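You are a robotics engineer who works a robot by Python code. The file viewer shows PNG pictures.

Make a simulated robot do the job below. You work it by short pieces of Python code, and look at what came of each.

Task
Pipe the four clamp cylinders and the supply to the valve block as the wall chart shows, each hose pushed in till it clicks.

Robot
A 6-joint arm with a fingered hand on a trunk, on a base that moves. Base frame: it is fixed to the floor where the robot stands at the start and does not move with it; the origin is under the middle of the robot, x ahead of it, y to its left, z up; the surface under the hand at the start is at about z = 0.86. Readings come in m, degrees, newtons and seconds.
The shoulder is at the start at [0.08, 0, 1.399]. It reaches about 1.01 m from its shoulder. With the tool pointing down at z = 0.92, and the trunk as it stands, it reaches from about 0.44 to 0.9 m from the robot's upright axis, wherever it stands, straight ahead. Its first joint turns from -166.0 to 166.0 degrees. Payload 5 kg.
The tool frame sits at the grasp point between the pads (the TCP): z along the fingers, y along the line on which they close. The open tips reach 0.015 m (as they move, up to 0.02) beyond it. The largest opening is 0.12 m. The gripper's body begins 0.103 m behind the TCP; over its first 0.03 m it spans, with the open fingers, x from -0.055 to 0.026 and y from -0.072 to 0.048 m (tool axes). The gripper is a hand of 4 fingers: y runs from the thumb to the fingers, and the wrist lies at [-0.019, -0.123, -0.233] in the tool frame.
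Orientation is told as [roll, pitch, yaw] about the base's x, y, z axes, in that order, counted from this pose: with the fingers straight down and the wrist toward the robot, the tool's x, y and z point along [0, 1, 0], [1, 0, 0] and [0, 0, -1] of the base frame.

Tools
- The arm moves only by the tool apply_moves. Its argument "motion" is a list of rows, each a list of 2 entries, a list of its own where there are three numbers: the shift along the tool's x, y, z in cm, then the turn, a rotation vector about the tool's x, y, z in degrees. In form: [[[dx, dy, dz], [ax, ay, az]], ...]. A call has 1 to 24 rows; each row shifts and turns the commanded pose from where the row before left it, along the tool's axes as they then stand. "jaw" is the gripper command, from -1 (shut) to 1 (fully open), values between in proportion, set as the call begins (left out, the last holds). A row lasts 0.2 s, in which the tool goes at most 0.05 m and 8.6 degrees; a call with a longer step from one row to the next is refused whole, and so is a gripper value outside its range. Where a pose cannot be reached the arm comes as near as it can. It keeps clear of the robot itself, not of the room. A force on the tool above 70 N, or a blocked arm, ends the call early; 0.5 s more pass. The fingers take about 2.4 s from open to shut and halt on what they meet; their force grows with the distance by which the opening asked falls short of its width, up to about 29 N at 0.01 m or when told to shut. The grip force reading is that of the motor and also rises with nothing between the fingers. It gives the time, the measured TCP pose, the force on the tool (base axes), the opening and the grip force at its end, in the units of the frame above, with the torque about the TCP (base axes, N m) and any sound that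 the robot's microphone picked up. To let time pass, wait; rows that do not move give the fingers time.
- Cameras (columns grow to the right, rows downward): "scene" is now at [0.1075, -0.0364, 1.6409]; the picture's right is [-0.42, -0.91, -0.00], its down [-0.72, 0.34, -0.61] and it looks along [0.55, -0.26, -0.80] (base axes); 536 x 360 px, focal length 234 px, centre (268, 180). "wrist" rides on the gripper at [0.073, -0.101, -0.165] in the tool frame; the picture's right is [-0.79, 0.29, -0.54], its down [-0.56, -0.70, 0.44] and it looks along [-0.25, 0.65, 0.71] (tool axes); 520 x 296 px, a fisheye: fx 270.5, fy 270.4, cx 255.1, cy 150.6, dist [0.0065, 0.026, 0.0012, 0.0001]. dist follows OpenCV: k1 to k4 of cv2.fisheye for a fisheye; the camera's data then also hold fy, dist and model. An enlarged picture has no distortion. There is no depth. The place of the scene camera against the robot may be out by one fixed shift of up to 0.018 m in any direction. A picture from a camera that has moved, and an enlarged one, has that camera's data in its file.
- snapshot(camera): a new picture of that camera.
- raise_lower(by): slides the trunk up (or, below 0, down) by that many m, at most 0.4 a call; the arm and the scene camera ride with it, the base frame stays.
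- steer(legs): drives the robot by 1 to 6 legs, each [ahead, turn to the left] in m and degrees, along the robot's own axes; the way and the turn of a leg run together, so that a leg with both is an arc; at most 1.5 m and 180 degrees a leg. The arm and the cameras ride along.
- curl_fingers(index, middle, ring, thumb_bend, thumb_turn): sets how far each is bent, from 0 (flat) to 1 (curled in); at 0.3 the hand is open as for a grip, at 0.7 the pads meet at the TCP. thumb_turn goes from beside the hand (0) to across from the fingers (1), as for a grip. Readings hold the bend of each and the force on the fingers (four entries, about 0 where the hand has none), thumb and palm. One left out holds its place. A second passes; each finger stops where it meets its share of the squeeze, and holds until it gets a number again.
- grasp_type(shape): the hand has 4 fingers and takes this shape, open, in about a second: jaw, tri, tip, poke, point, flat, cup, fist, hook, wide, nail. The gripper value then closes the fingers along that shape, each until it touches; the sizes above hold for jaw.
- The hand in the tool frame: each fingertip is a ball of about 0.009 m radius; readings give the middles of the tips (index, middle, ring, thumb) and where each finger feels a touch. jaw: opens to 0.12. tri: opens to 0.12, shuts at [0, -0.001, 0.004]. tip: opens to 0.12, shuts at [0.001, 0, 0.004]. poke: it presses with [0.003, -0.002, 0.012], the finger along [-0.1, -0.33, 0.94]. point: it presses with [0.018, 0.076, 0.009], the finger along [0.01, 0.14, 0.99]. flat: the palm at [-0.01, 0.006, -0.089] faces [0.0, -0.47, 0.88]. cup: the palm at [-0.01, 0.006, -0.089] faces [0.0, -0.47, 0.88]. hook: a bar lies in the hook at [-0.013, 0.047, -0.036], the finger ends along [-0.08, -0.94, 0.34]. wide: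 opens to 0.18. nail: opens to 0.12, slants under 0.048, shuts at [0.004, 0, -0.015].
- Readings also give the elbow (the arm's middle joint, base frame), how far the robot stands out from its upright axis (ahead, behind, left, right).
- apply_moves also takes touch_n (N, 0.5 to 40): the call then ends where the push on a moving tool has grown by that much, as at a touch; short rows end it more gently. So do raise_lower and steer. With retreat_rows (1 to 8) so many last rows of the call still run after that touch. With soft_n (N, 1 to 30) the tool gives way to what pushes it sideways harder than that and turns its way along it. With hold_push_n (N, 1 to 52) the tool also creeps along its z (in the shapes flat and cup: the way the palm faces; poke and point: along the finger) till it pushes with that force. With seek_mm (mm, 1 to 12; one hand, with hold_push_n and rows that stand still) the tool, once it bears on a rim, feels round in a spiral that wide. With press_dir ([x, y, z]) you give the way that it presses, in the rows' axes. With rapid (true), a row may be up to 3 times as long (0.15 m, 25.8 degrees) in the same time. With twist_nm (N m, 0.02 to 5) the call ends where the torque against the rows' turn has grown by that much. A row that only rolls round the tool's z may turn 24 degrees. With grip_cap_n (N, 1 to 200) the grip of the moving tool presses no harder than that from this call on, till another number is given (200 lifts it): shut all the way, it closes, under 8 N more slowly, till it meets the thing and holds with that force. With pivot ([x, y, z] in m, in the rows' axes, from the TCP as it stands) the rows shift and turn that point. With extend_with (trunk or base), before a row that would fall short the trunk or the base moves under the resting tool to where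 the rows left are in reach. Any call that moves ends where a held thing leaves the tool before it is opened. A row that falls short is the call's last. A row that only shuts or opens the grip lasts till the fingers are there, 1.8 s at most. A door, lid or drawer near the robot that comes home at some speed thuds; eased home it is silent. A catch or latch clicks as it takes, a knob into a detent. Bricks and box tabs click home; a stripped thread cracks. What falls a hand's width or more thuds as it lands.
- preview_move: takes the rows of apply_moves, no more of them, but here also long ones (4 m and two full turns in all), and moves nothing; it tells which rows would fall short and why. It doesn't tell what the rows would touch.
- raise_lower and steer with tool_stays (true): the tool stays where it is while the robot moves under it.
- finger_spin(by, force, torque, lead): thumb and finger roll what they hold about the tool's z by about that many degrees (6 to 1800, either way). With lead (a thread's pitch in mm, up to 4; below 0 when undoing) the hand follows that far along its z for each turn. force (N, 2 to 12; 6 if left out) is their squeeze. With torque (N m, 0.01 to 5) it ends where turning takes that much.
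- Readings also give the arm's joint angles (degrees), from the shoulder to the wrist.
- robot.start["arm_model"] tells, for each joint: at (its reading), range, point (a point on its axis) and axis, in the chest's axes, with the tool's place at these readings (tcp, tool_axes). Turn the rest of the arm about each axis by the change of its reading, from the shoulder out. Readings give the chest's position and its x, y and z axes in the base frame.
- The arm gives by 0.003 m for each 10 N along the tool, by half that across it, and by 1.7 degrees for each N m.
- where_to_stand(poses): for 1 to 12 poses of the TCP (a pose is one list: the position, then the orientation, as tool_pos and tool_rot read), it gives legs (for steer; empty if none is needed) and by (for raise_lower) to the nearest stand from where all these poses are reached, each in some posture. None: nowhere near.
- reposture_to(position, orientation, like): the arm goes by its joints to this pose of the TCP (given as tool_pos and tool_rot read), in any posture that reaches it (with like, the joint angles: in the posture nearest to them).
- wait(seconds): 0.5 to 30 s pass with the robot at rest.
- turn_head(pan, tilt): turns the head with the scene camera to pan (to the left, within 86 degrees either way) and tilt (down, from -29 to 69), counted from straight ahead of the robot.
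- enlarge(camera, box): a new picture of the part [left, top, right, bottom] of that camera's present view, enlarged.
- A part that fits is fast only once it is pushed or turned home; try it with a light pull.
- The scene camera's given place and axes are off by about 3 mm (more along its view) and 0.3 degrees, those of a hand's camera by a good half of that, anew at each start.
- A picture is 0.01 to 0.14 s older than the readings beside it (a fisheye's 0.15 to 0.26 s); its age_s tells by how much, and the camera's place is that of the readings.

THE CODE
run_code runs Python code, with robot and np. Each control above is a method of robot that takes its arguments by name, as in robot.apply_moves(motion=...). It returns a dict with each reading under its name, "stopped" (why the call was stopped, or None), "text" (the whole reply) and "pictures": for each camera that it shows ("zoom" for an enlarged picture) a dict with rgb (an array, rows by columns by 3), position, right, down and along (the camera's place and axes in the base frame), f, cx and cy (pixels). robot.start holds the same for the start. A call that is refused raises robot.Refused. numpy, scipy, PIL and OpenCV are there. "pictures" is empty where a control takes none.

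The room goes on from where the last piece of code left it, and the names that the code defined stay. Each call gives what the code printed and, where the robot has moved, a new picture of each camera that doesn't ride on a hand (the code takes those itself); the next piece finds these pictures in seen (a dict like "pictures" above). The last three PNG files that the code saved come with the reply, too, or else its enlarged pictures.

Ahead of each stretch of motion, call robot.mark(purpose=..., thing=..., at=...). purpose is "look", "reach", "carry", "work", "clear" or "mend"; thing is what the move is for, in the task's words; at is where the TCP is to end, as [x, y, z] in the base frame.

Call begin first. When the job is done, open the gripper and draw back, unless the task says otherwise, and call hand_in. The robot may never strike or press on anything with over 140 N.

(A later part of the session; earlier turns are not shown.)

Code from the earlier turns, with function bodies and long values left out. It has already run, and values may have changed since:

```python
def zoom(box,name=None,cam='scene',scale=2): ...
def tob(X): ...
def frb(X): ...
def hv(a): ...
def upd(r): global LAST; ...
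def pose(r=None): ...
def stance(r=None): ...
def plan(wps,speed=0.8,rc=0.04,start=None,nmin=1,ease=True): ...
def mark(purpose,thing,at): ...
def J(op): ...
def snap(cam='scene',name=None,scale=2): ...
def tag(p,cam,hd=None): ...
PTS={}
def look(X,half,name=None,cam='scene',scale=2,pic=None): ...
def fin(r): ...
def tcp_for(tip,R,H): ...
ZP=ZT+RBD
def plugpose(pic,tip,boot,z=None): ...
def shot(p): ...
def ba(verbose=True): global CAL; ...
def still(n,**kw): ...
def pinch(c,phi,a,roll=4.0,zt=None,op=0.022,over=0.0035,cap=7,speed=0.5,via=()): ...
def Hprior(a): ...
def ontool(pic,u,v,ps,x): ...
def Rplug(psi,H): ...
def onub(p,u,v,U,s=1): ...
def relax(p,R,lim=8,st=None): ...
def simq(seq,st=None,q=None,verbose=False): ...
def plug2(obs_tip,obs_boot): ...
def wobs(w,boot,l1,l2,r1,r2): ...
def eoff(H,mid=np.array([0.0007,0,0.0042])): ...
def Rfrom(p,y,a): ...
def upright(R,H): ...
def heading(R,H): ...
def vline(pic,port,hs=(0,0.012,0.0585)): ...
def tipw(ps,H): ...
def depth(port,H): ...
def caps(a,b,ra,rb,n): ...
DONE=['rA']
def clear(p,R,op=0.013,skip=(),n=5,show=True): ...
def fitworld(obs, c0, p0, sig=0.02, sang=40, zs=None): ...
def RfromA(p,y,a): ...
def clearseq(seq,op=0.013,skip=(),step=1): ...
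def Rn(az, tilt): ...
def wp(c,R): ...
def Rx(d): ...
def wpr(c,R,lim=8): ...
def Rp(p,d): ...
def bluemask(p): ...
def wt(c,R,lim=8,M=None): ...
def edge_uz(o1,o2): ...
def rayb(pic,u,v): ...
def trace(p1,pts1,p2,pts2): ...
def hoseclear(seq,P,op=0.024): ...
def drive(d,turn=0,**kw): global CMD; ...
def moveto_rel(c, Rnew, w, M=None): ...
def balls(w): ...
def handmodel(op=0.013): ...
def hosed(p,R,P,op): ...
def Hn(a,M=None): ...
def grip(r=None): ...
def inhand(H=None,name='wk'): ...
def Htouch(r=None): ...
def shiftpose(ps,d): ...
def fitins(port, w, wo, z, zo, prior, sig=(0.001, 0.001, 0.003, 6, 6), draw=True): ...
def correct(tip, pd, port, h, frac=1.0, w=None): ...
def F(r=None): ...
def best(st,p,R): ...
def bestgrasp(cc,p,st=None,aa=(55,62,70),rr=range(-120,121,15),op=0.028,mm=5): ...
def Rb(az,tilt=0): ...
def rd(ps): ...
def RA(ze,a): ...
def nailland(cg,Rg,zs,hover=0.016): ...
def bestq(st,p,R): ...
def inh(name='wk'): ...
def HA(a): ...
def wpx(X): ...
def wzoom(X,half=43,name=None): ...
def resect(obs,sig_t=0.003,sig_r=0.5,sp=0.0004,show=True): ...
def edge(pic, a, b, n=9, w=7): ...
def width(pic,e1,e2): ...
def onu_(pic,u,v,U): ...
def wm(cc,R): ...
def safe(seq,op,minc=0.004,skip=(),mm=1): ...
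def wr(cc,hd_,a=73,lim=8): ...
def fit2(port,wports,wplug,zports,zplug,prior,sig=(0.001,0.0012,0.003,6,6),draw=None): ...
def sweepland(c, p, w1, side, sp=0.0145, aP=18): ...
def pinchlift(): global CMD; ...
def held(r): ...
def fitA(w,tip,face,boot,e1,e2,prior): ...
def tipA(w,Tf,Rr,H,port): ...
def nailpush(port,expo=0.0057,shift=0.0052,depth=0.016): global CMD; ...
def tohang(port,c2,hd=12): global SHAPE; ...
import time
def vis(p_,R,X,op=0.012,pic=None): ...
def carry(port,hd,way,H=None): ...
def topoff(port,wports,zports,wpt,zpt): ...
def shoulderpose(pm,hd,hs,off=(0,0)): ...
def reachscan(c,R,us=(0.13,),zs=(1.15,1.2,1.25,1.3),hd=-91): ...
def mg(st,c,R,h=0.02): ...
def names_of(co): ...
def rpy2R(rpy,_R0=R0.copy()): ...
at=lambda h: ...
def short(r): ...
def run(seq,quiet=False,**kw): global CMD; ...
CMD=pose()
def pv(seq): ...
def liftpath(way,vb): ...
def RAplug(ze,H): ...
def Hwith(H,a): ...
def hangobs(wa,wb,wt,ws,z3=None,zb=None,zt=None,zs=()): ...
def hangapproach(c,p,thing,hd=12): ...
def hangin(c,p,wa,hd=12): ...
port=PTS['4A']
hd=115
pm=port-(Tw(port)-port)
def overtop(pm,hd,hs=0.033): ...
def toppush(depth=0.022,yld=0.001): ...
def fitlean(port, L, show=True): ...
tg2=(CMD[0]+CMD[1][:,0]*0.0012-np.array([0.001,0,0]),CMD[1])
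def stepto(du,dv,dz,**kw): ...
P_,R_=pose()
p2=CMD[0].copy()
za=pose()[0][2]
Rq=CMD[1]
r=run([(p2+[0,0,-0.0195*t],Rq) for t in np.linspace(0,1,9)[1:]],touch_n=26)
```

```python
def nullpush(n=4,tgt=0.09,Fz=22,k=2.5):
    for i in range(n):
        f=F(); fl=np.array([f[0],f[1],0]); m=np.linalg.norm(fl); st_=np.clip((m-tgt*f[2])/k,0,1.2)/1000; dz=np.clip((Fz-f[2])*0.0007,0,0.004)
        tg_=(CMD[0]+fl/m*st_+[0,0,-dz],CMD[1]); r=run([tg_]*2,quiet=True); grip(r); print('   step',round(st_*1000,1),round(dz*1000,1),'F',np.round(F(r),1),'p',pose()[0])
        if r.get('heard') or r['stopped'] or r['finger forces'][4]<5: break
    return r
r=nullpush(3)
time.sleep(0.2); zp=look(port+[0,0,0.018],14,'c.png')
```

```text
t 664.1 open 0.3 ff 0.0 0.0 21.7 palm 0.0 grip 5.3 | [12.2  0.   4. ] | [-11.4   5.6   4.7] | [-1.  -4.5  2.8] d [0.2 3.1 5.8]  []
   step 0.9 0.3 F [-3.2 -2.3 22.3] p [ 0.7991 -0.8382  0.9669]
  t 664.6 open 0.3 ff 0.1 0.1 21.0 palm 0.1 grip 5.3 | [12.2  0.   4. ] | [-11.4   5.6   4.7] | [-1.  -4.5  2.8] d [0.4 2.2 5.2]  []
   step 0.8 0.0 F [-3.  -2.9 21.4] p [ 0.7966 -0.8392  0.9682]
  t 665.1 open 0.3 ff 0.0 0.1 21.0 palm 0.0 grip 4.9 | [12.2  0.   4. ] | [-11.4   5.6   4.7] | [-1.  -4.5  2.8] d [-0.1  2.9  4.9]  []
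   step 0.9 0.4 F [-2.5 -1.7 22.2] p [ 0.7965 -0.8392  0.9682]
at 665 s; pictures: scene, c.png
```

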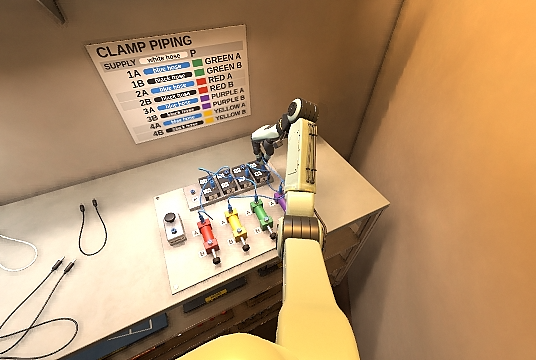

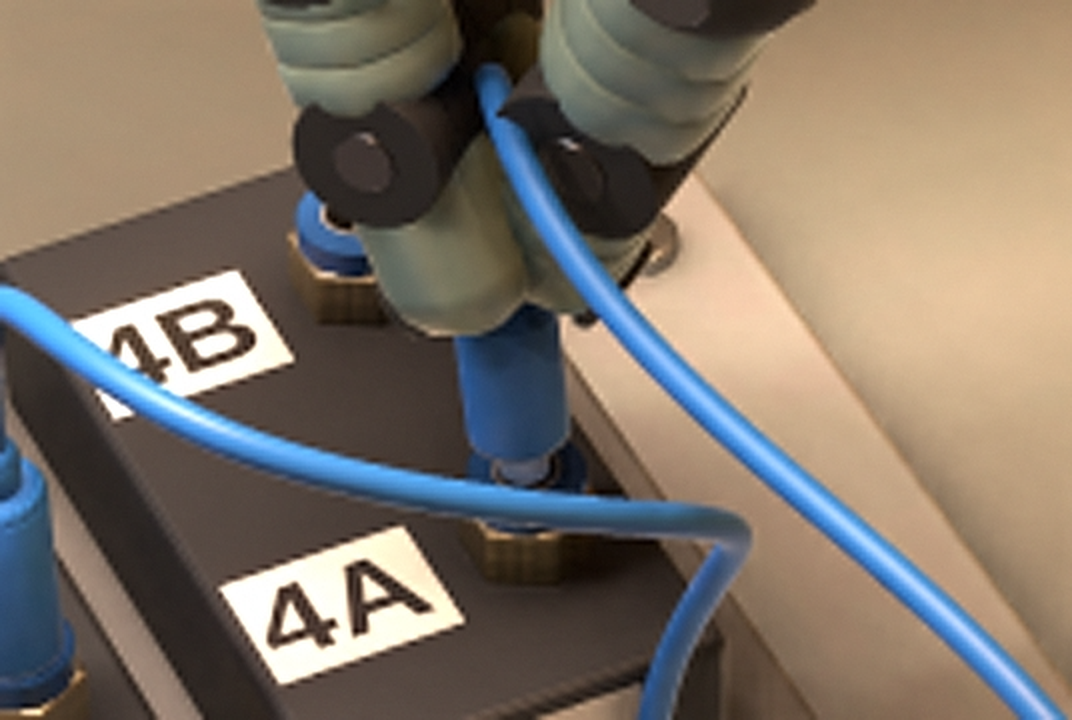

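```python
def nullpush(n=4,tgt=0.03,Fz=22,k=1.0,mx=1.6):
    for i in range(n):
        f=F(); fl=np.array([f[0],f[1],0]); m=np.linalg.norm(fl); st_=np.clip((m-tgt*f[2])/k,0,mx)/1000; dz=np.clip((Fz-f[2])*0.0007,0,0.004)
        tg_=(CMD[0]+fl/m*st_+[0,0,-dz],CMD[1]); r=run([tg_]*2,quiet=True); grip(r); print('   step',round(st_*1000,1),round(dz*1000,1),'F',np.round(F(r),1),'p',pose()[0])
        if r.get('heard') or r['stopped'] or r['finger forces'][4]<5: break
    return r
r=nullpush(3)
time.sleep(0.2); zp=look(port+[0,0,0.018],14,'c.png')
```

```text
t 665.7 open 0.3 ff 0.1 0.1 19.5 palm 0.0 grip 4.8 | [12.2  0.   4. ] | [-10.8   5.8   5.2] | [-1.  -4.5  2.8] d [0.5 3.9 5.2]  []
   step 1.6 0.0 F [-2.9 -1.3 20. ] p [ 0.7952 -0.8396  0.9669]
  t 666.2 open 0.3 ff 2.6 0.0 15.5 palm 0.0 grip 5.1 | [12.2  0.   4. ] d [-5.4  0.4  4. ] | [-10.8   5.8   5.2] | [-1.  -4.5  2.8] d [0.  3.6 5.7]  [('heard', 'snap')]
   step 1.6 1.4 F [-1.3 -0.9 15.8] p [ 0.7937 -0.8399  0.9619]
at 666 s; pictures: scene, c.png
```

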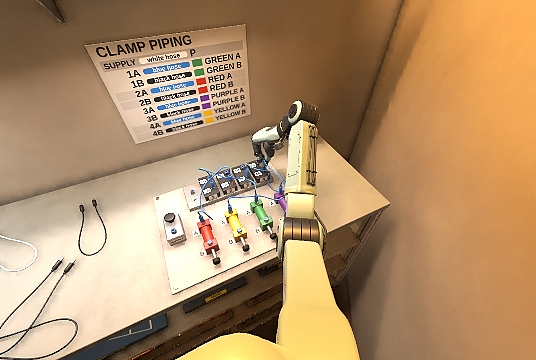

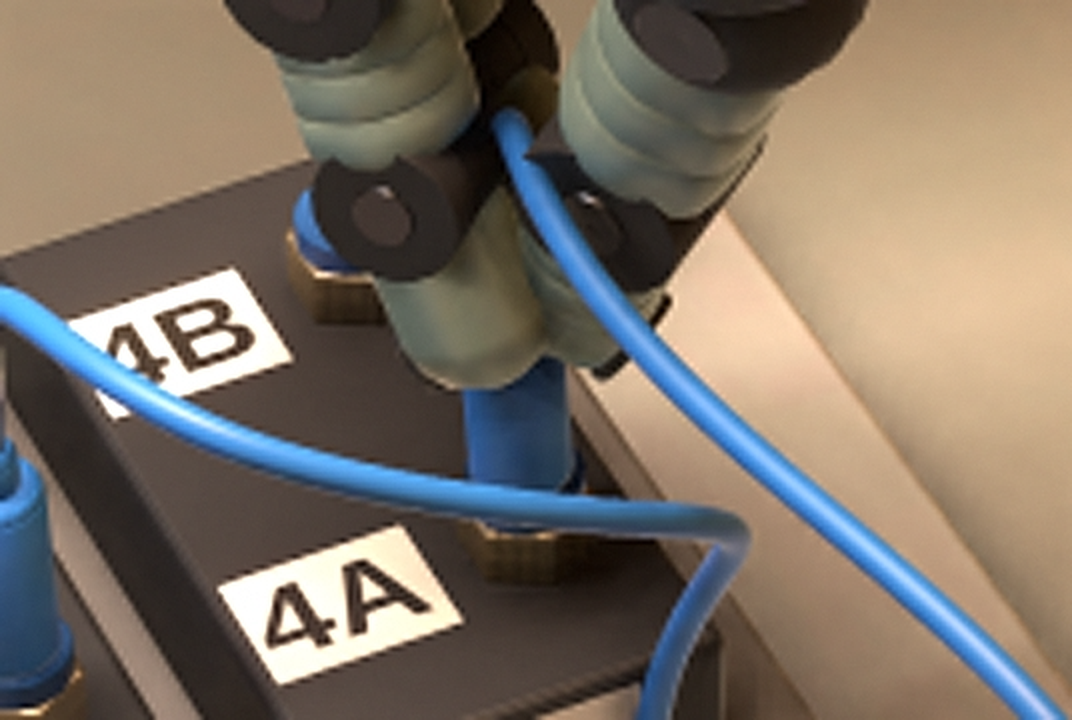

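```python
DONE.append('4A')
def leavevalve(key):
    pa=pose()[0]; Rq=CMD[1]; p1=np.array([CMD[0][0],CMD[0][1],pa[2]])
    mark('clear','hose end in valve port '+key,p1+[0,0,0.1])
    r=run([(p1+[0,0,-0.004],Rq),(p1+[0,0,0.003],Rq),(p1+[0,0,0.008],Rq)],jaw=J(0.024),quiet=True); grip(r)
    return p1,Rq
p1,Rq=leavevalve('4A')
st=stance(); tp=relax([0.77,st[1]-0.36,1.11],Rn(60,-10))
seq=plan([(p1+[0,0,0.05],Rq),relax(p1+[-0.008,0,0.11],Rq),tp],speed=0.7,start=CMD); safe(seq,0.024,minc=0.002,skip=(('*','4Aplug'),)); pv(seq)
r=run(seq); z1=look(np.array([0.74,-0.72,0.95]),75,'a.png')
```

```text
t 667.4 open 24.2 ff 0.1 0.1 0.0 palm 0.0 grip 0.1 | [11.6 20.7  5.3] | [-10.7  21.2   5.3] | [  0.6 -23.5   3.3]  []
{'n': 14, 'margin': 7.8, 'err': 0.0, 'step': 5.5, 'elbowz': 1.072, 'wristz': 1.333, 'wall': 0.401, 'q': array([ -61.3,   51. ,   95.2,    7.5, -107.2,    9.6])}
  min clearance 36 mm itip-3Aplug at row 0 of 14
every row is in reach
t 670.7 p [ 0.7704 -0.8612  1.1089] F [0.3 0.4 0.5] grip 0.0 q [ -61.3   51.    94.9    7.5 -106.8    9.6] stop: None []
  err mm [ 0.4 -1.8 -1.1] deg 0.17
at 671 s; pictures: scene, a.png
```

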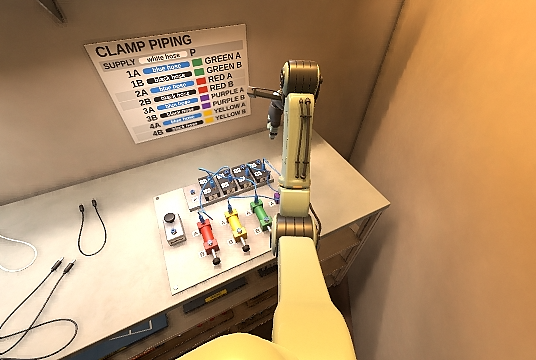

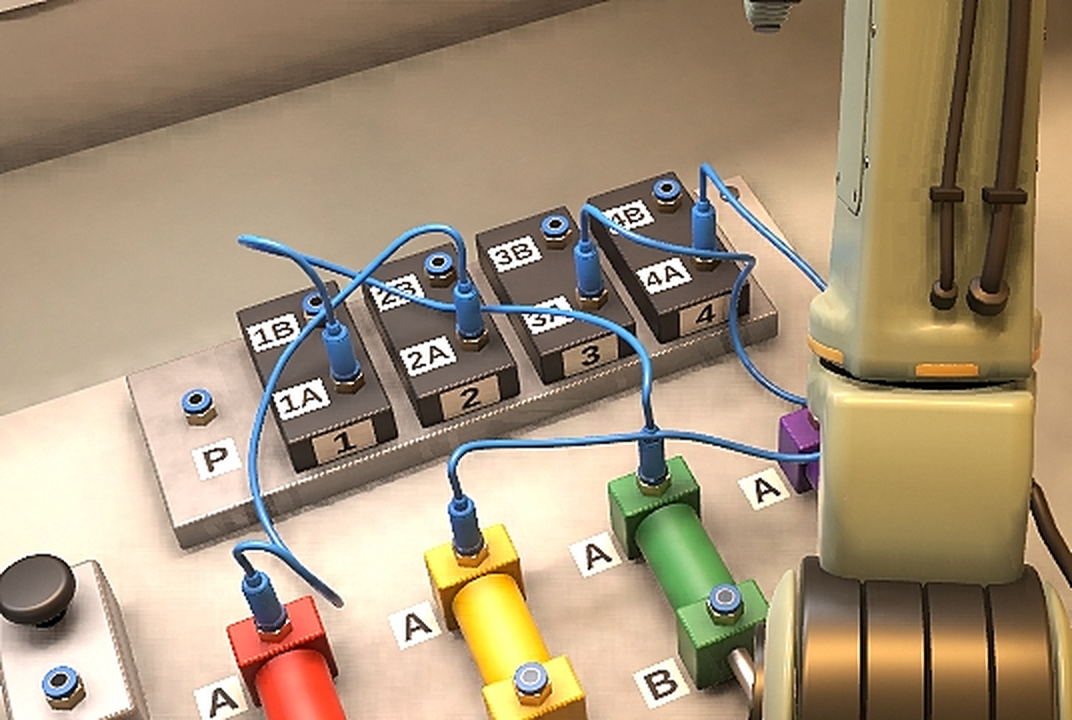

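```python
mark('reach','first black hose',[0.74,-0.15,0.89])
upd(robot.grasp_type(shape='nail')); SHAPE='nail'
r=drive(-0.76)
z0=look(np.array([0.72,-0.08,ZP]),110,'a.png')
```

```text
stance [  0.132   0.271 -89.695   1.299] None t 676.0
at 676 s; pictures: scene, a.png
```

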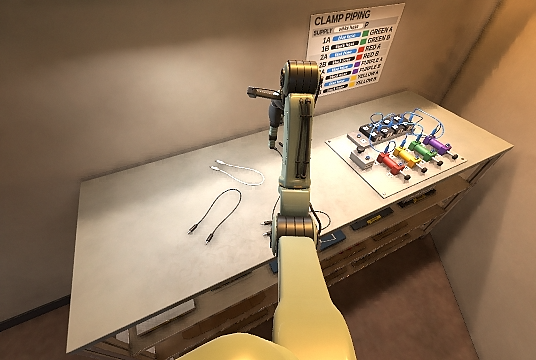

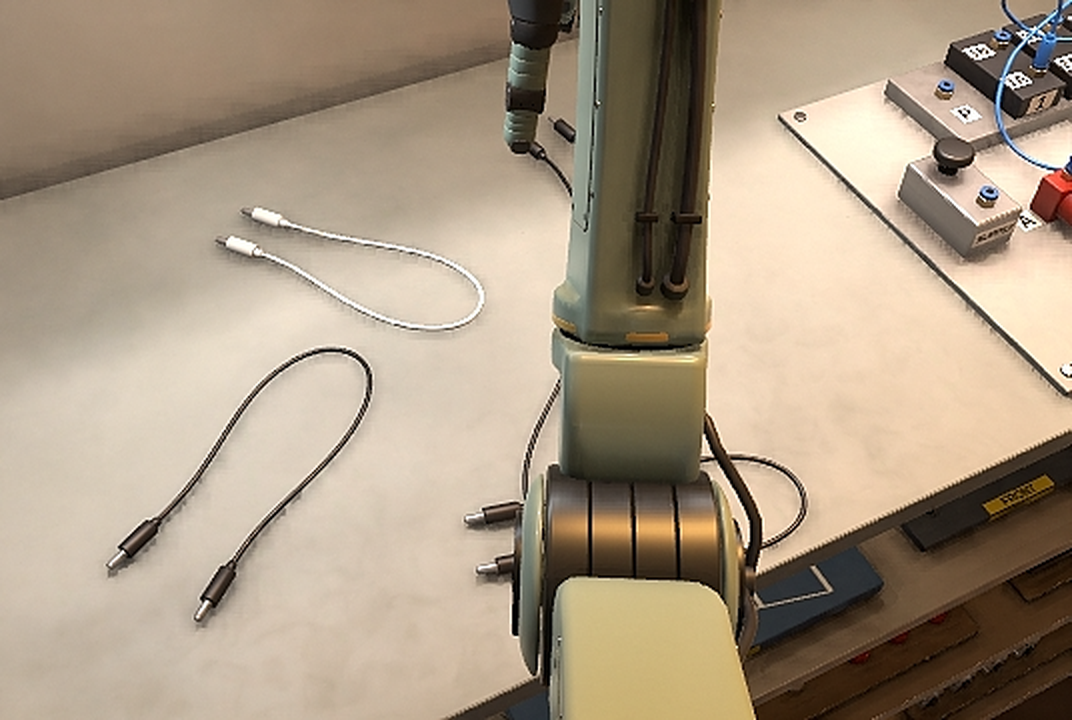

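```python
w4=tag(snap('wrist','w4.png'),'wrist'); print(wpx(np.array([0.74,-0.15,ZP]))*2)
wq=wzoom(np.array([0.74,-0.15,ZP]),50,'wq.png')
```

```text
[454.0156 558.3424]
at 676 s; pictures: w4.png, wq.png
```

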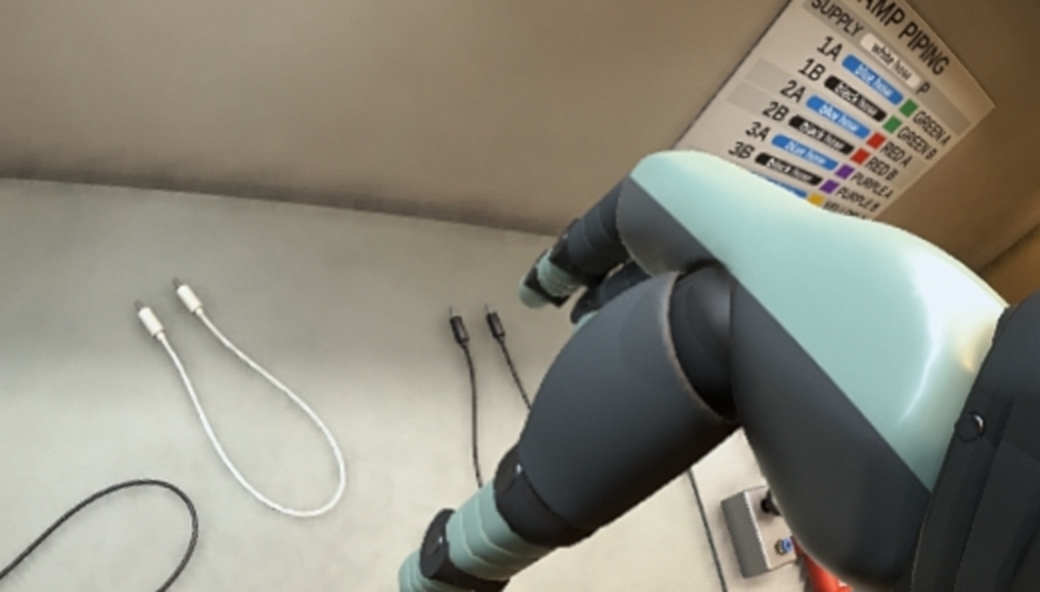

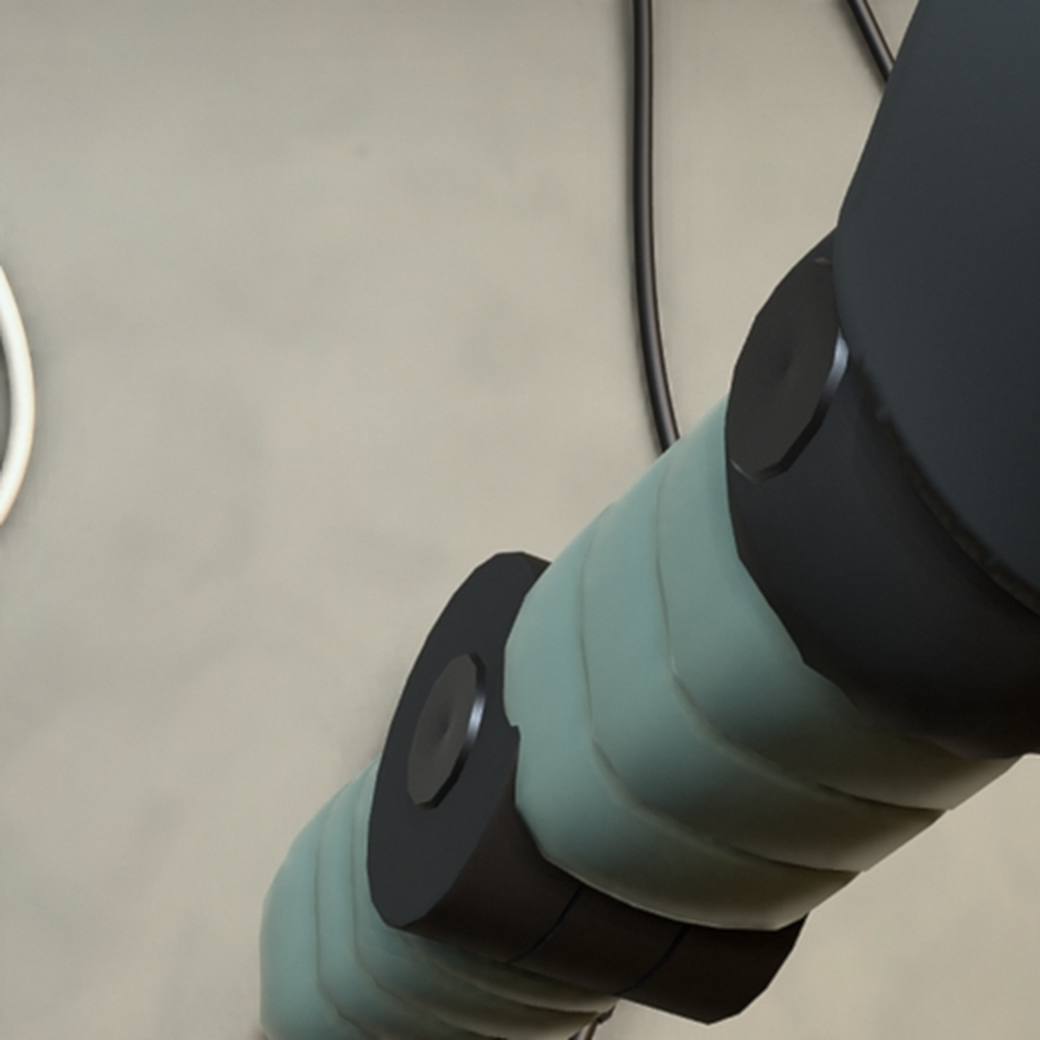

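```python
c=np.array([0.73,-0.165,ZP]); phi=-35; Rg=Rn(phi,-18)
W=[wpr([0.75,-0.14,1.0],Rn(5,-16)),wp(c+[0,0,0.03],Rg)]
seq=plan(W,speed=0.8,rc=0.05); safe(seq,0.022,minc=0.004); pv(seq)
mark('reach','plug of the first black hose',c)
r=run(seq+[seq[-1]],jaw=J(0.022)); fin(r); time.sleep(0.3)
w4=tag(snap('wrist','w4.png'),'wrist'); w1=tag(zoom([185,140,325,280],'w1.png',cam='wrist'),'wrist')
```

```text
{'n': 16, 'margin': 8.7, 'err': 0.0, 'step': 7.7, 'elbowz': 1.03, 'wristz': 1.327, 'wall': 0.383, 'q': array([ -70.6,   40.8,   69.2,  -41.2, -101. ,  100.5])}
  min clearance 26 mm ttip-table at row 15 of 16
every row is in reach
t 679.5 p [ 0.7293 -0.1662  0.8797] F [ 0.1  0.4 -0.2] grip 0.1 q [ -70.7   40.7   69.4  -41.1 -101.2  100.7] stop: None []
  err mm [-0.9  1.3 -0.5] deg 0.26
  tips [0.0045, 0.02, -0.015] [0.0037, -0.0215, -0.0175] ff [0.1, 0.0, 0.0, 0.0, 0.1, 0.1] touch None open 0.0228 grip 0.1 F [ 0.1  0.4 -0.2] z 0.8953 0.8976 t 679.5 None []
at 680 s; pictures: scene, w4.png, w1.png
```

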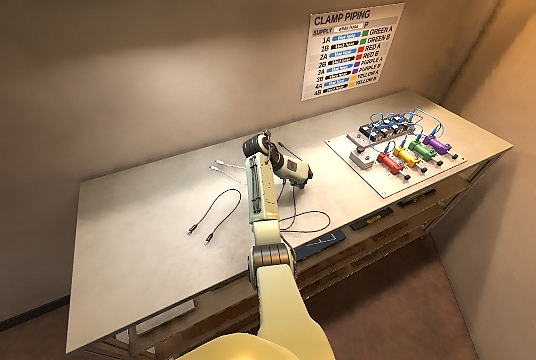

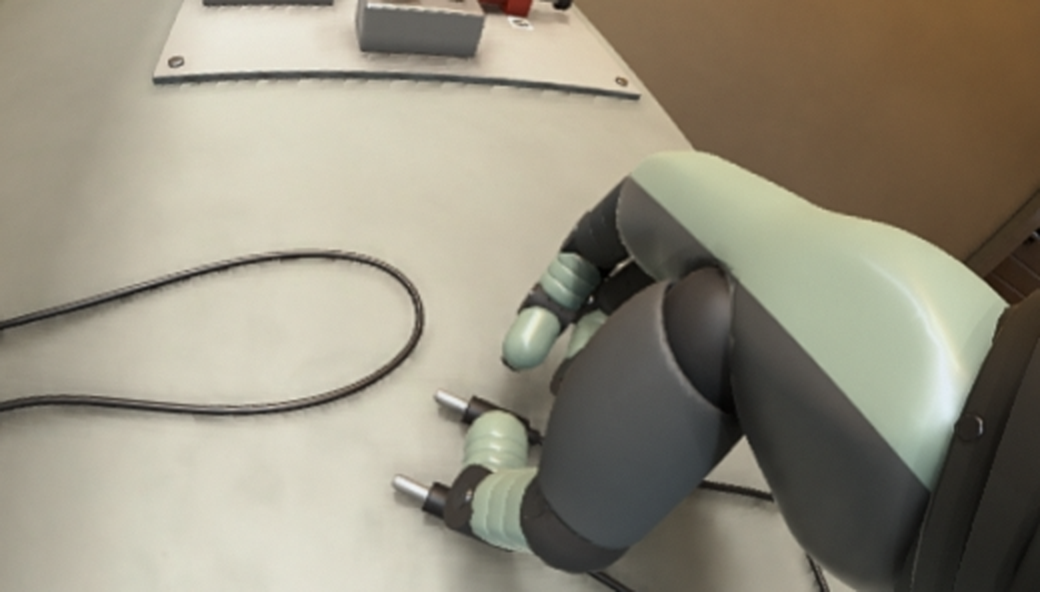

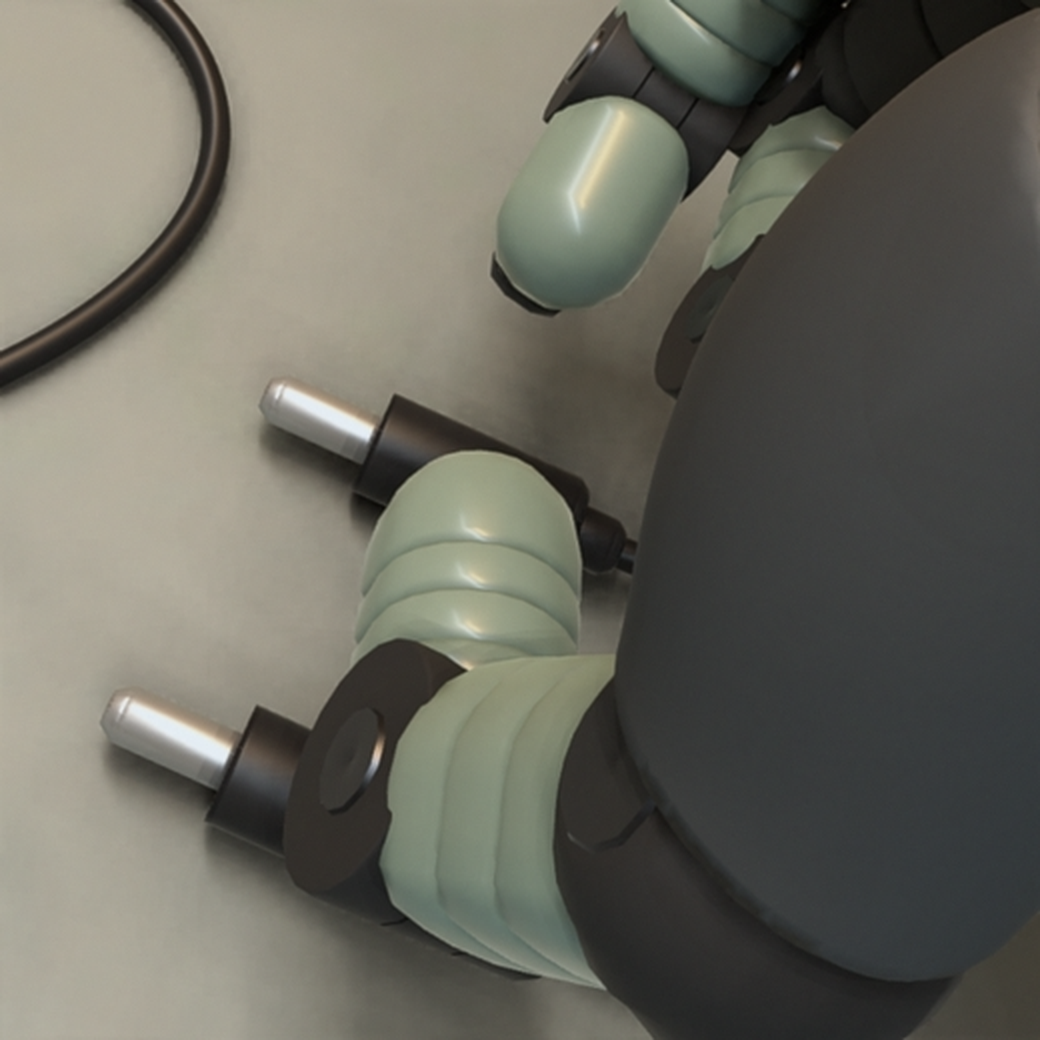

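```python
def lieobs(w1,tip,face,boot,sil): return [(w1,'pt',*tip,0.0465),(w1,'pt',*face,0.032)]+([(w1,'pt',*boot,0.0)] if boot else [])+[(w1,'sil',*q,0.0061) for q in sil]
ZS=[(0.006,ZP,.0006),(0.032,ZP,.0006)]
c,p=fitworld(lieobs(w1,(266,393),(374,443),(622,548),((395,394),(470,429),(580,477),(353,491),(385,506))),c,hv(phi),sig=0.006,sang=8,zs=ZS)
r=sweepland(c,p,w1,1)
if r['stopped'] and 'force on the tool changed' in r['stopped']:
    r=pinchlift(); print(held(r))
time.sleep(0.2); w=inh('wk'); z0=look(np.array([0.62,-0.08,ZP]),50,'a.png')
```

```text
C [ 0.7259 -0.1678  0.8665] p [ 0.8077 -0.5896 -0.0032] az -36.1 el -0.2 sd mm [0.8 0.8 0.4] deg [0.4 1.9] maxres 1.2
  tips [0.0045, 0.02, -0.015] [0.0035, -0.0204, -0.017] ff [0.0, 0.0, 0.0, 0.0, 4.2, 0.1] touch [None, None, None, [-0.0013, -0.0516, -0.0141]] open 0.0227 grip 0.1 F [0.9 0.  4.4] z 0.8732 0.8751 t 680.9 None []
  tips [0.0045, 0.02, -0.015] [0.0024, -0.0216, -0.0168] ff [0.1, 0.1, 0.1, 0.0, 0.0, 0.0] touch None open 0.0232 grip 0.1 F [ 0.3 -0.7  0.5] z 0.8722 0.8734 t 682.1 stopped in row 4: the force on the tool changed by as much as was asked; the commanded pose now lies on the row's line, as far along as the tool got []
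  tips [0.0053, 0.0093, -0.0148] [0.0033, -0.0152, -0.0167] ff [6.8, 0.0, 0.0, 0.1, 6.6, 0.1] touch [[0.0047, 0.0031, -0.0098], None, None, [0.0023, -0.0079, -0.0107]] open 0.0045 grip 6.0 F [-0.4  0.4  3.3] z 0.8718 0.873 t 684.8 None []
  t 685.8 open 3.6 ff 4.0 0.0 4.0 palm 0.0 grip 4.0 | [  5.    9.9 -14. ] d [-2.9 -6.   5. ] | [  1.7 -15.  -16.2] d [-0.3  7.2  4.9]  []
True
at 686 s; pictures: scene, wk.png, a.png
```

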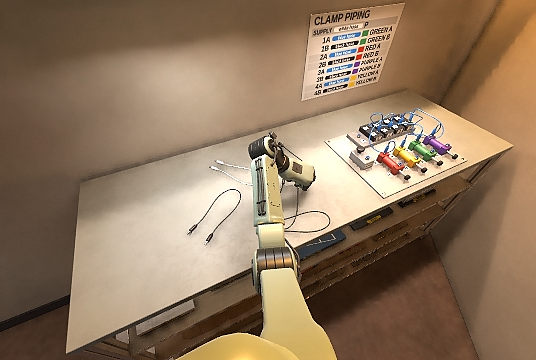

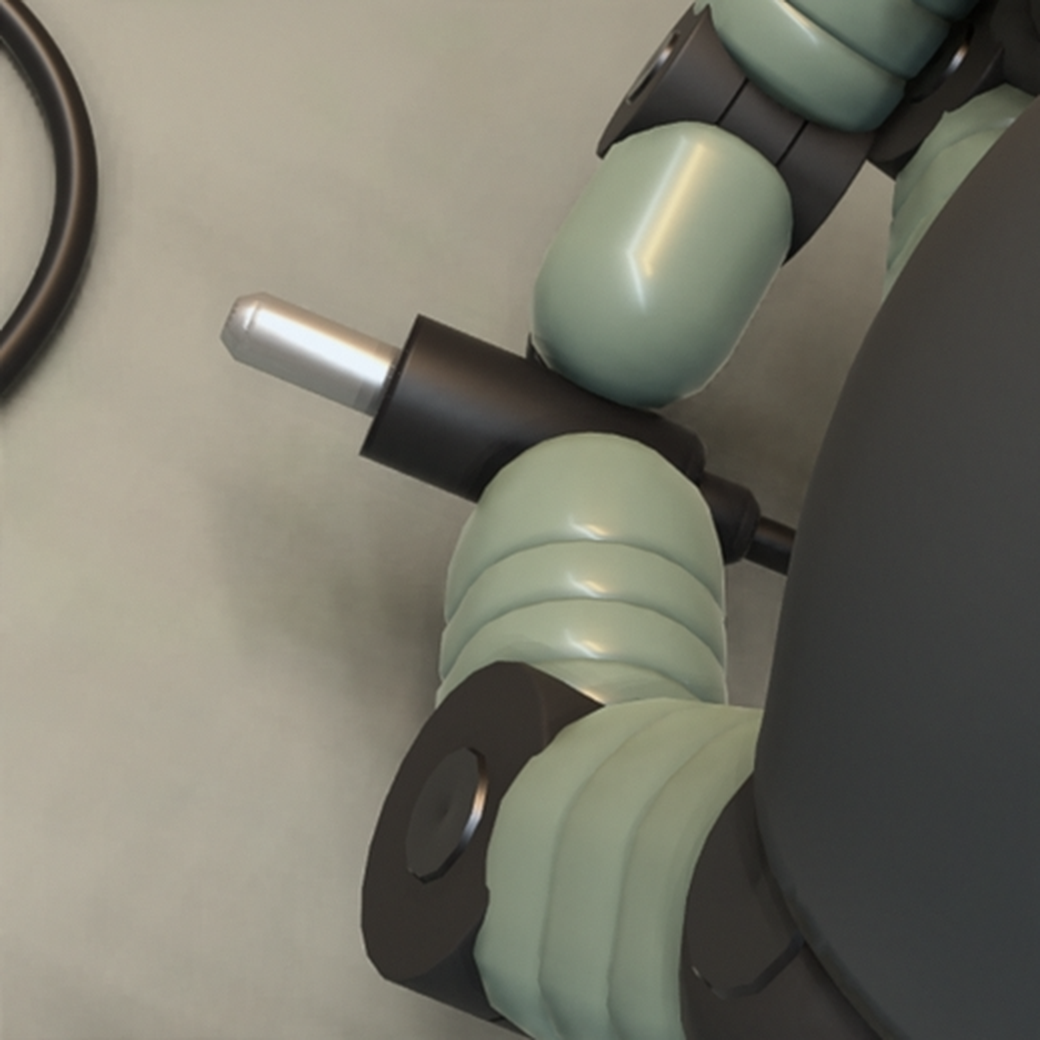

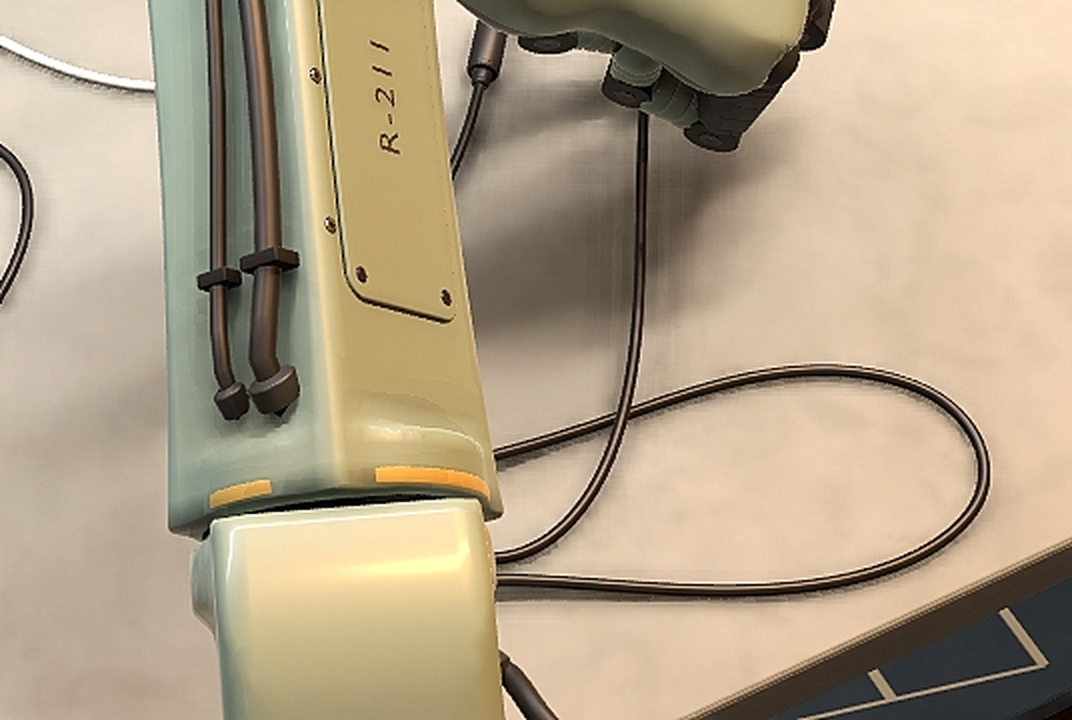

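```python
vb=stance()[1]
W=[wpr([0.72,-0.155,0.96],Rn(-25,-12)),wpr([0.71,-0.13,1.12],Rn(40,12)),wpr([0.71,-0.13,1.29],Rn(90,50)),wpr([0.68,-0.16,1.345],RA(-62,14)),wpr([0.56,vb-0.50,1.34],RA(-55,14)),wpr([0.43,vb-0.52,1.31],RA(-48,12)),wpr([0.41,vb-0.455,1.07],RA(-42,10))]
seq=plan(W,speed=0.8,rc=0.05); safe(seq,0.004,minc=0.004); pv(seq)
mark('carry','first black hose to purple B',PTS['pB']+[0,0,0.04])
r=run(seq); grip(r); print(held(r))
time.sleep(0.2); w=inh('wk'); z0=look(np.array([0.6,-0.12,0.85]),100,'a.png')
```

```text
{'n': 40, 'margin': 8.3, 'err': 0.0, 'step': 11.1, 'elbowz': 1.029, 'wristz': 1.438, 'wall': 0.399, 'q': array([  -6.8,    5.3,  134. ,   76. ,  -88.5, -123.6])}
  min clearance 35 mm ttip-table at row 0 of 40
every row is in reach
t 694.6 p [ 0.4254 -0.1951  1.0702] F [-0.  -0.2  0.5] grip 3.7 q [  -7.1    5.6  133.7   75.8  -88.4 -123.6] stop: None []
  err mm [ 1.9 -0.2 -0.5] deg 0.07
  t 694.6 open 3.2 ff 3.5 0.1 3.8 palm 0.0 grip 3.7 | [  6.4   9.2 -13.9] d [-3.9 -6.1  5.6] | [  2.9 -14.3 -16.2] d [-2.9  6.4  6.2]  []
True
at 695 s; pictures: scene, wk.png, a.png
```

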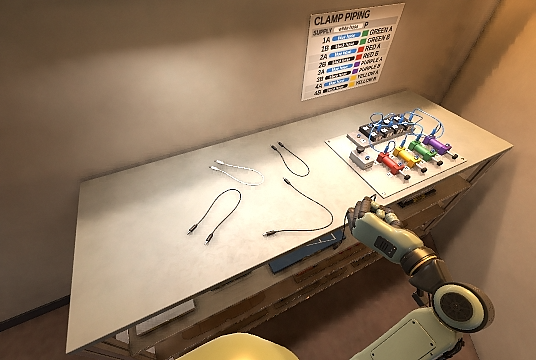

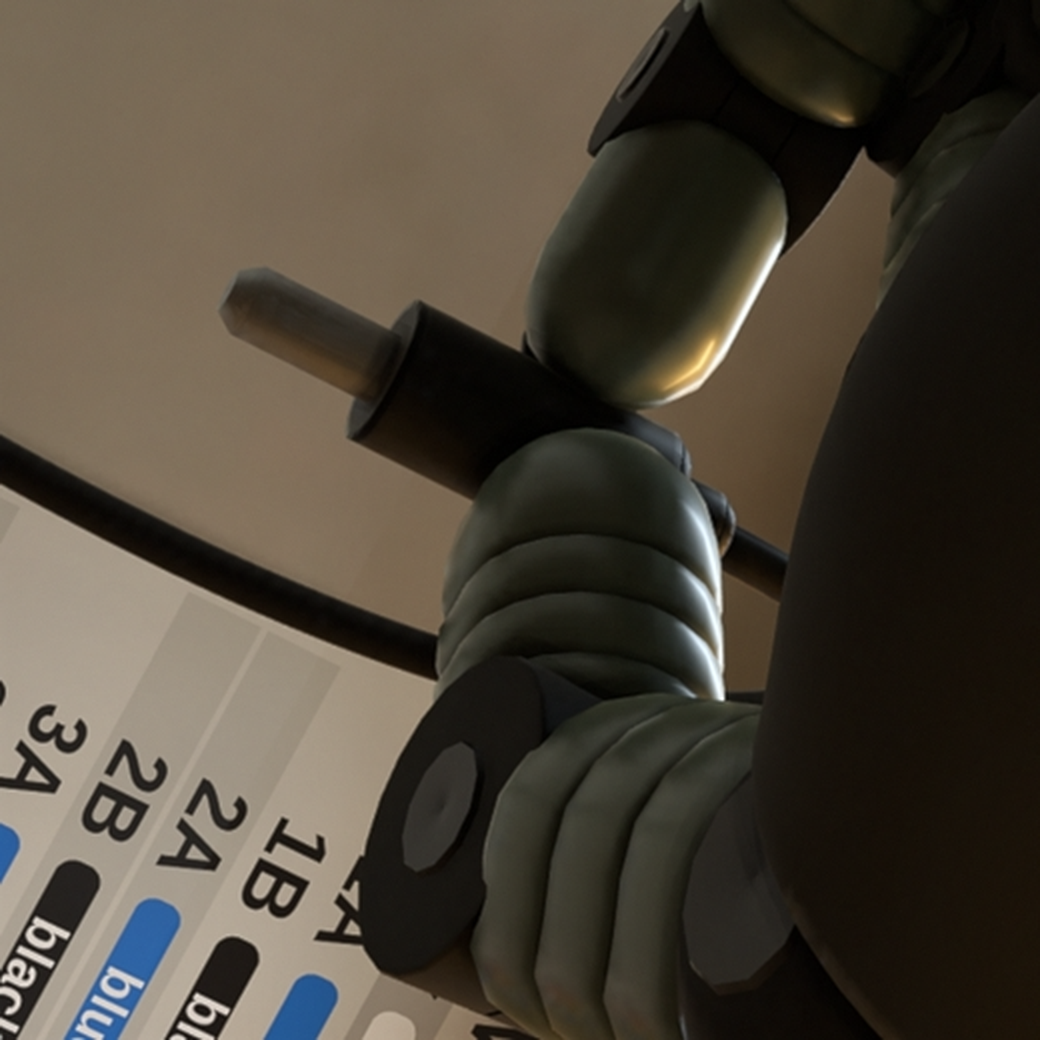

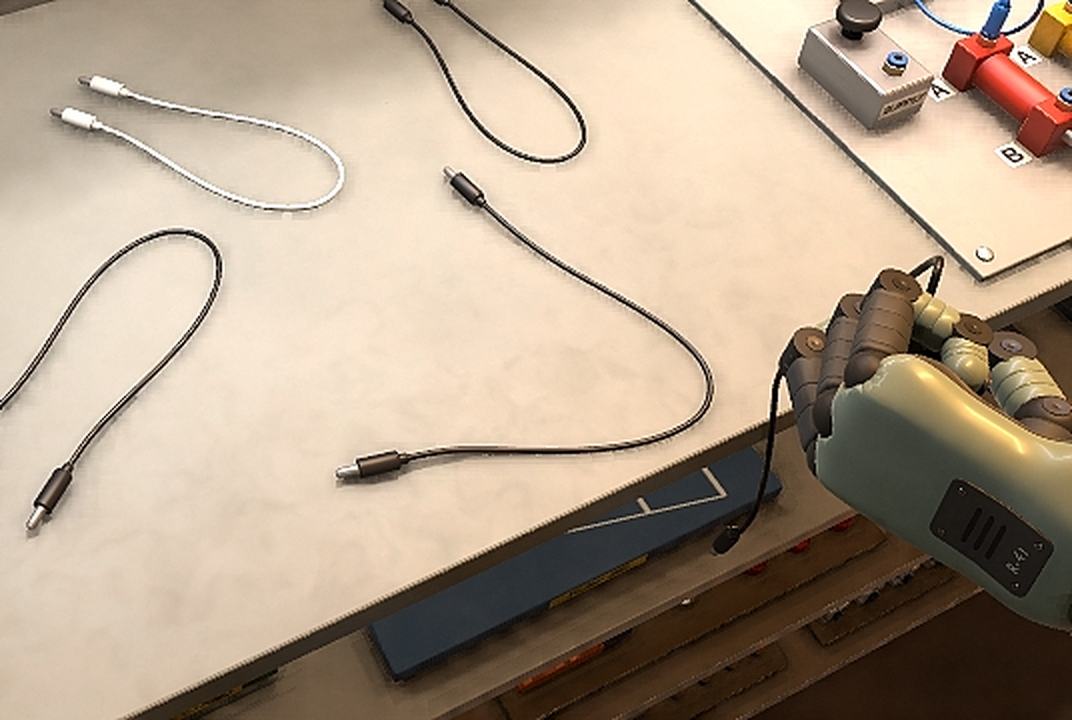

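```python
LIE={}
LIE['k4a']=plugpose(z0,(446,169),(484,203)); LIE['k4b']=plugpose(z0,(337,472),(409,458))
LIE['wa']=plugpose(z0,(51,113),(101,125)); LIE['wb']=plugpose(z0,(80,79),(130,92)); LIE['k1b']=plugpose(z0,(30,527),(70,465))
r=drive(0.695); grip(r); print(held(r))
z1=look(np.array([0.62,-0.82,0.93]),75,'a.png'); w=inh('wk')
```

```text
plug [ 0.7453 -0.1479  0.8665] phi 11.6 len 0.0438
plug [0.5668 0.0144 0.8665] phi 76.5 len 0.0459
plug [0.9436 0.0909 0.8665] phi 46.0 len 0.0438
plug [0.9709 0.0584 0.8665] phi 44.2 len 0.0454
plug [0.6383 0.2019 0.8665] phi 131.7 len 0.0453
  stance [  0.137  -0.435 -89.281   1.3  ] None t 701.7
  t 701.7 open 3.3 ff 3.1 0.0 3.7 palm 0.0 grip 3.5 | [  5.3  10.2 -15.3] d [-1.3 -7.5  5.3] | [  2.6 -15.1 -17. ] d [-2.5  6.8  8.4]  []
True
at 702 s; pictures: scene, a.png, wk.png
```

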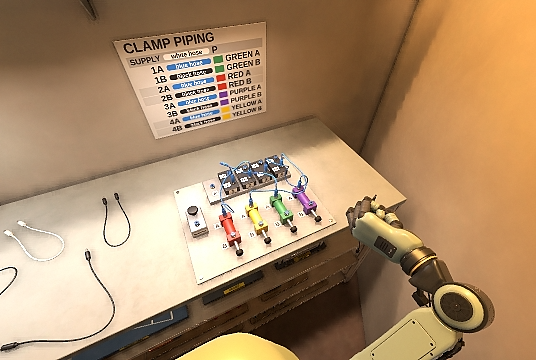

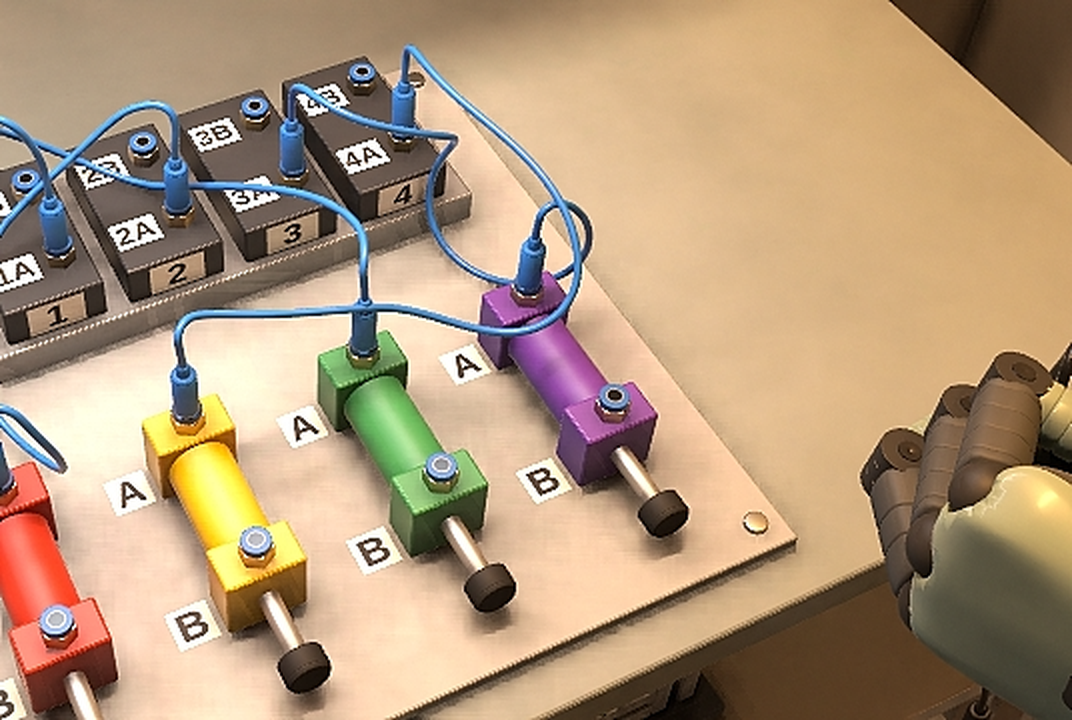

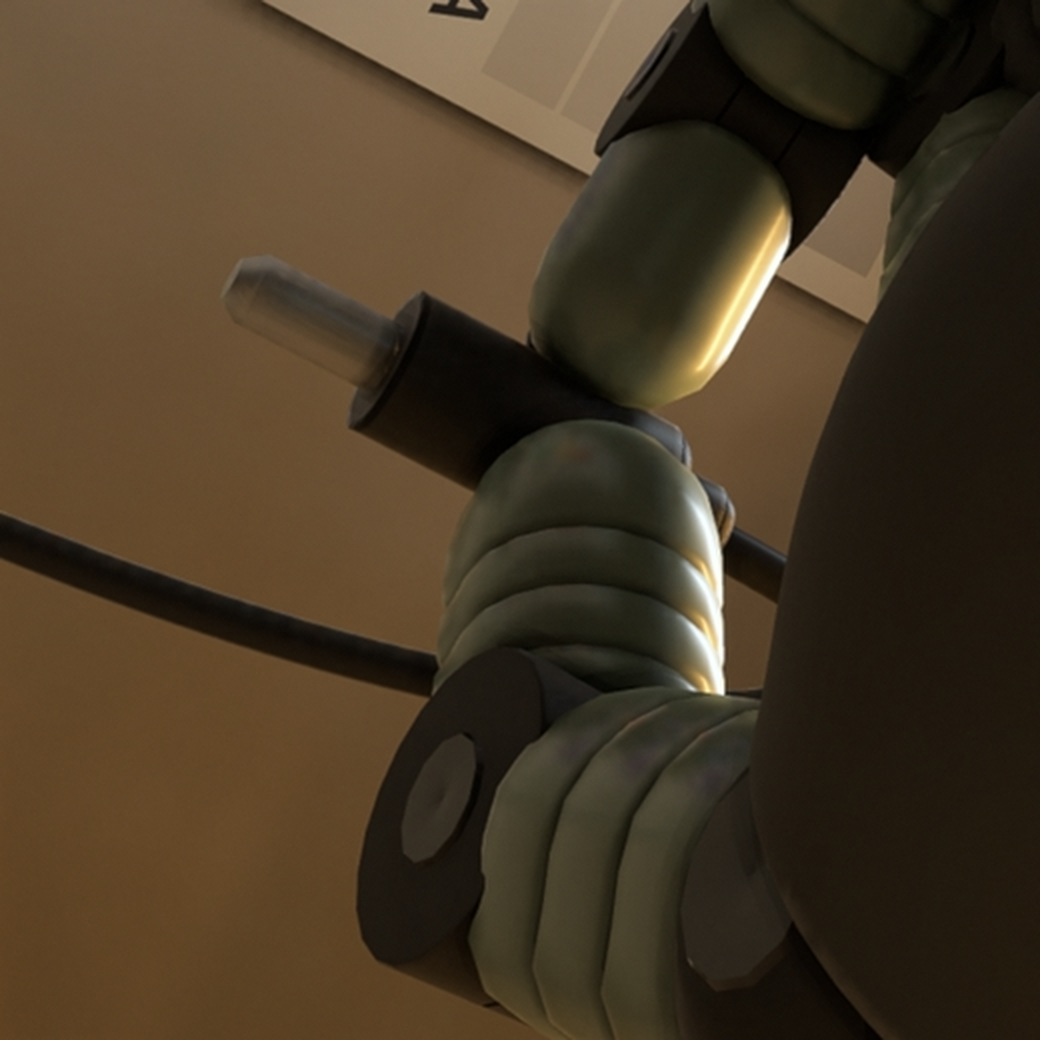

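```python
H=fitA(w,(234,283),(387,360),(724,522),((437,299),(515,340)),((365,437),(460,482)),HA(7))
port=PTS['pB']
for ze in (-60,-50,-40,-30):
    R=RAplug(ze,H); p_=tcp_for(port+[0,0,-0.010],R,H); print(ze,best(stance(),p_,R),end=' '); clear(p_,R,0.004,n=4)
```

```text
C [ 0.0072 -0.0027 -0.0093] a 175.5 yaw -4.7 res [-1.1 -0.2  0.7  0.4 -1.2 -0.8 -0.9  0.4 -0.   0.8 -0.5 -0.7  0.1 -0.4 -0.  -0.3 -0.4 -0.1  0.3  0.8]
   dist by size 0.1947 model 0.1949
-60 (29, array([ -49.,   -8.,  118.,   42.,  -27., -123.]))   clear: ['ttip-pBfit 13', 'index-gBfit 13', 'palm-gBfit 15', 'itip-pBfit 15']
-50 (31, array([ -41.,   -6.,  116.,   63.,  -40., -140.]))   clear: ['ttip-pBfit 13', 'itip-pBfit 15', 'index-gBfit 20', 'index-gBblk 24']
-40 (24, array([ -35.,   -3.,  113.,   74.,  -54., -148.]))   clear: ['ttip-pBfit 13', 'itip-pBfit 15', 'ttip-pBblk 25', 'index-gBfit 26']
-30 (20, array([ -31.,    2.,  107.,   81.,  -68., -152.]))   clear: ['ttip-pBfit 13', 'itip-pBfit 15', 'ttip-pBblk 25', 'itip-pBblk 26']
at 702 s; pictures: none, as the robot has not moved
```

```python
ze=-45; R=RAplug(ze,Hwith(H,5.5))
W=[wpr([0.50,port[1]+0.005,1.025],RA(-44,8)),(tcp_for(port+[-0.015,0,0.036],R,H),R),(tcp_for(port+[0,0,0.018],R,H),R)]
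seq=plan(W,speed=0.5,rc=0.04); safe(seq,0.004,minc=0.008); pv(seq)
r=run(seq+[seq[-1]]); grip(r); print(held(r)); time.sleep(0.3)
w4=tag(snap('wrist','w4.png'),'wrist'); wq=wzoom(port+[0,0,0.028],52,'wq.png'); wG=wzoom(PTS['gB'],43,'c.png')
```

```text
{'n': 11, 'margin': 12.6, 'err': 0.0, 'step': 4.8, 'elbowz': 9.0, 'wristz': 1.126, 'wall': 0.205, 'q': array([ -37.8,   -3.1,  118.8,   64.1,  -50.2, -137.1])}
  min clearance 41 mm ttip-pBfit at row 10 of 11
every row is in reach
t 707.2 p [ 0.6042 -0.8537  0.9711] F [-0.1  0.7 -0.8] grip 3.8 q [ -37.9   -2.8  118.6   63.7  -50.2 -137. ] stop: None []
  err mm [ 2.1  0.3 -0.9] deg 0.21
  t 707.2 open 2.5 ff 4.2 0.0 4.1 palm 0.1 grip 3.8 | [  5.3  10.2 -15.3] d [-2.9 -7.1  8. ] | [  2.1 -14.6 -16.6] d [-1.9  6.6  9.8]  []
True
at 708 s; pictures: scene, w4.png, wq.png, c.png
```

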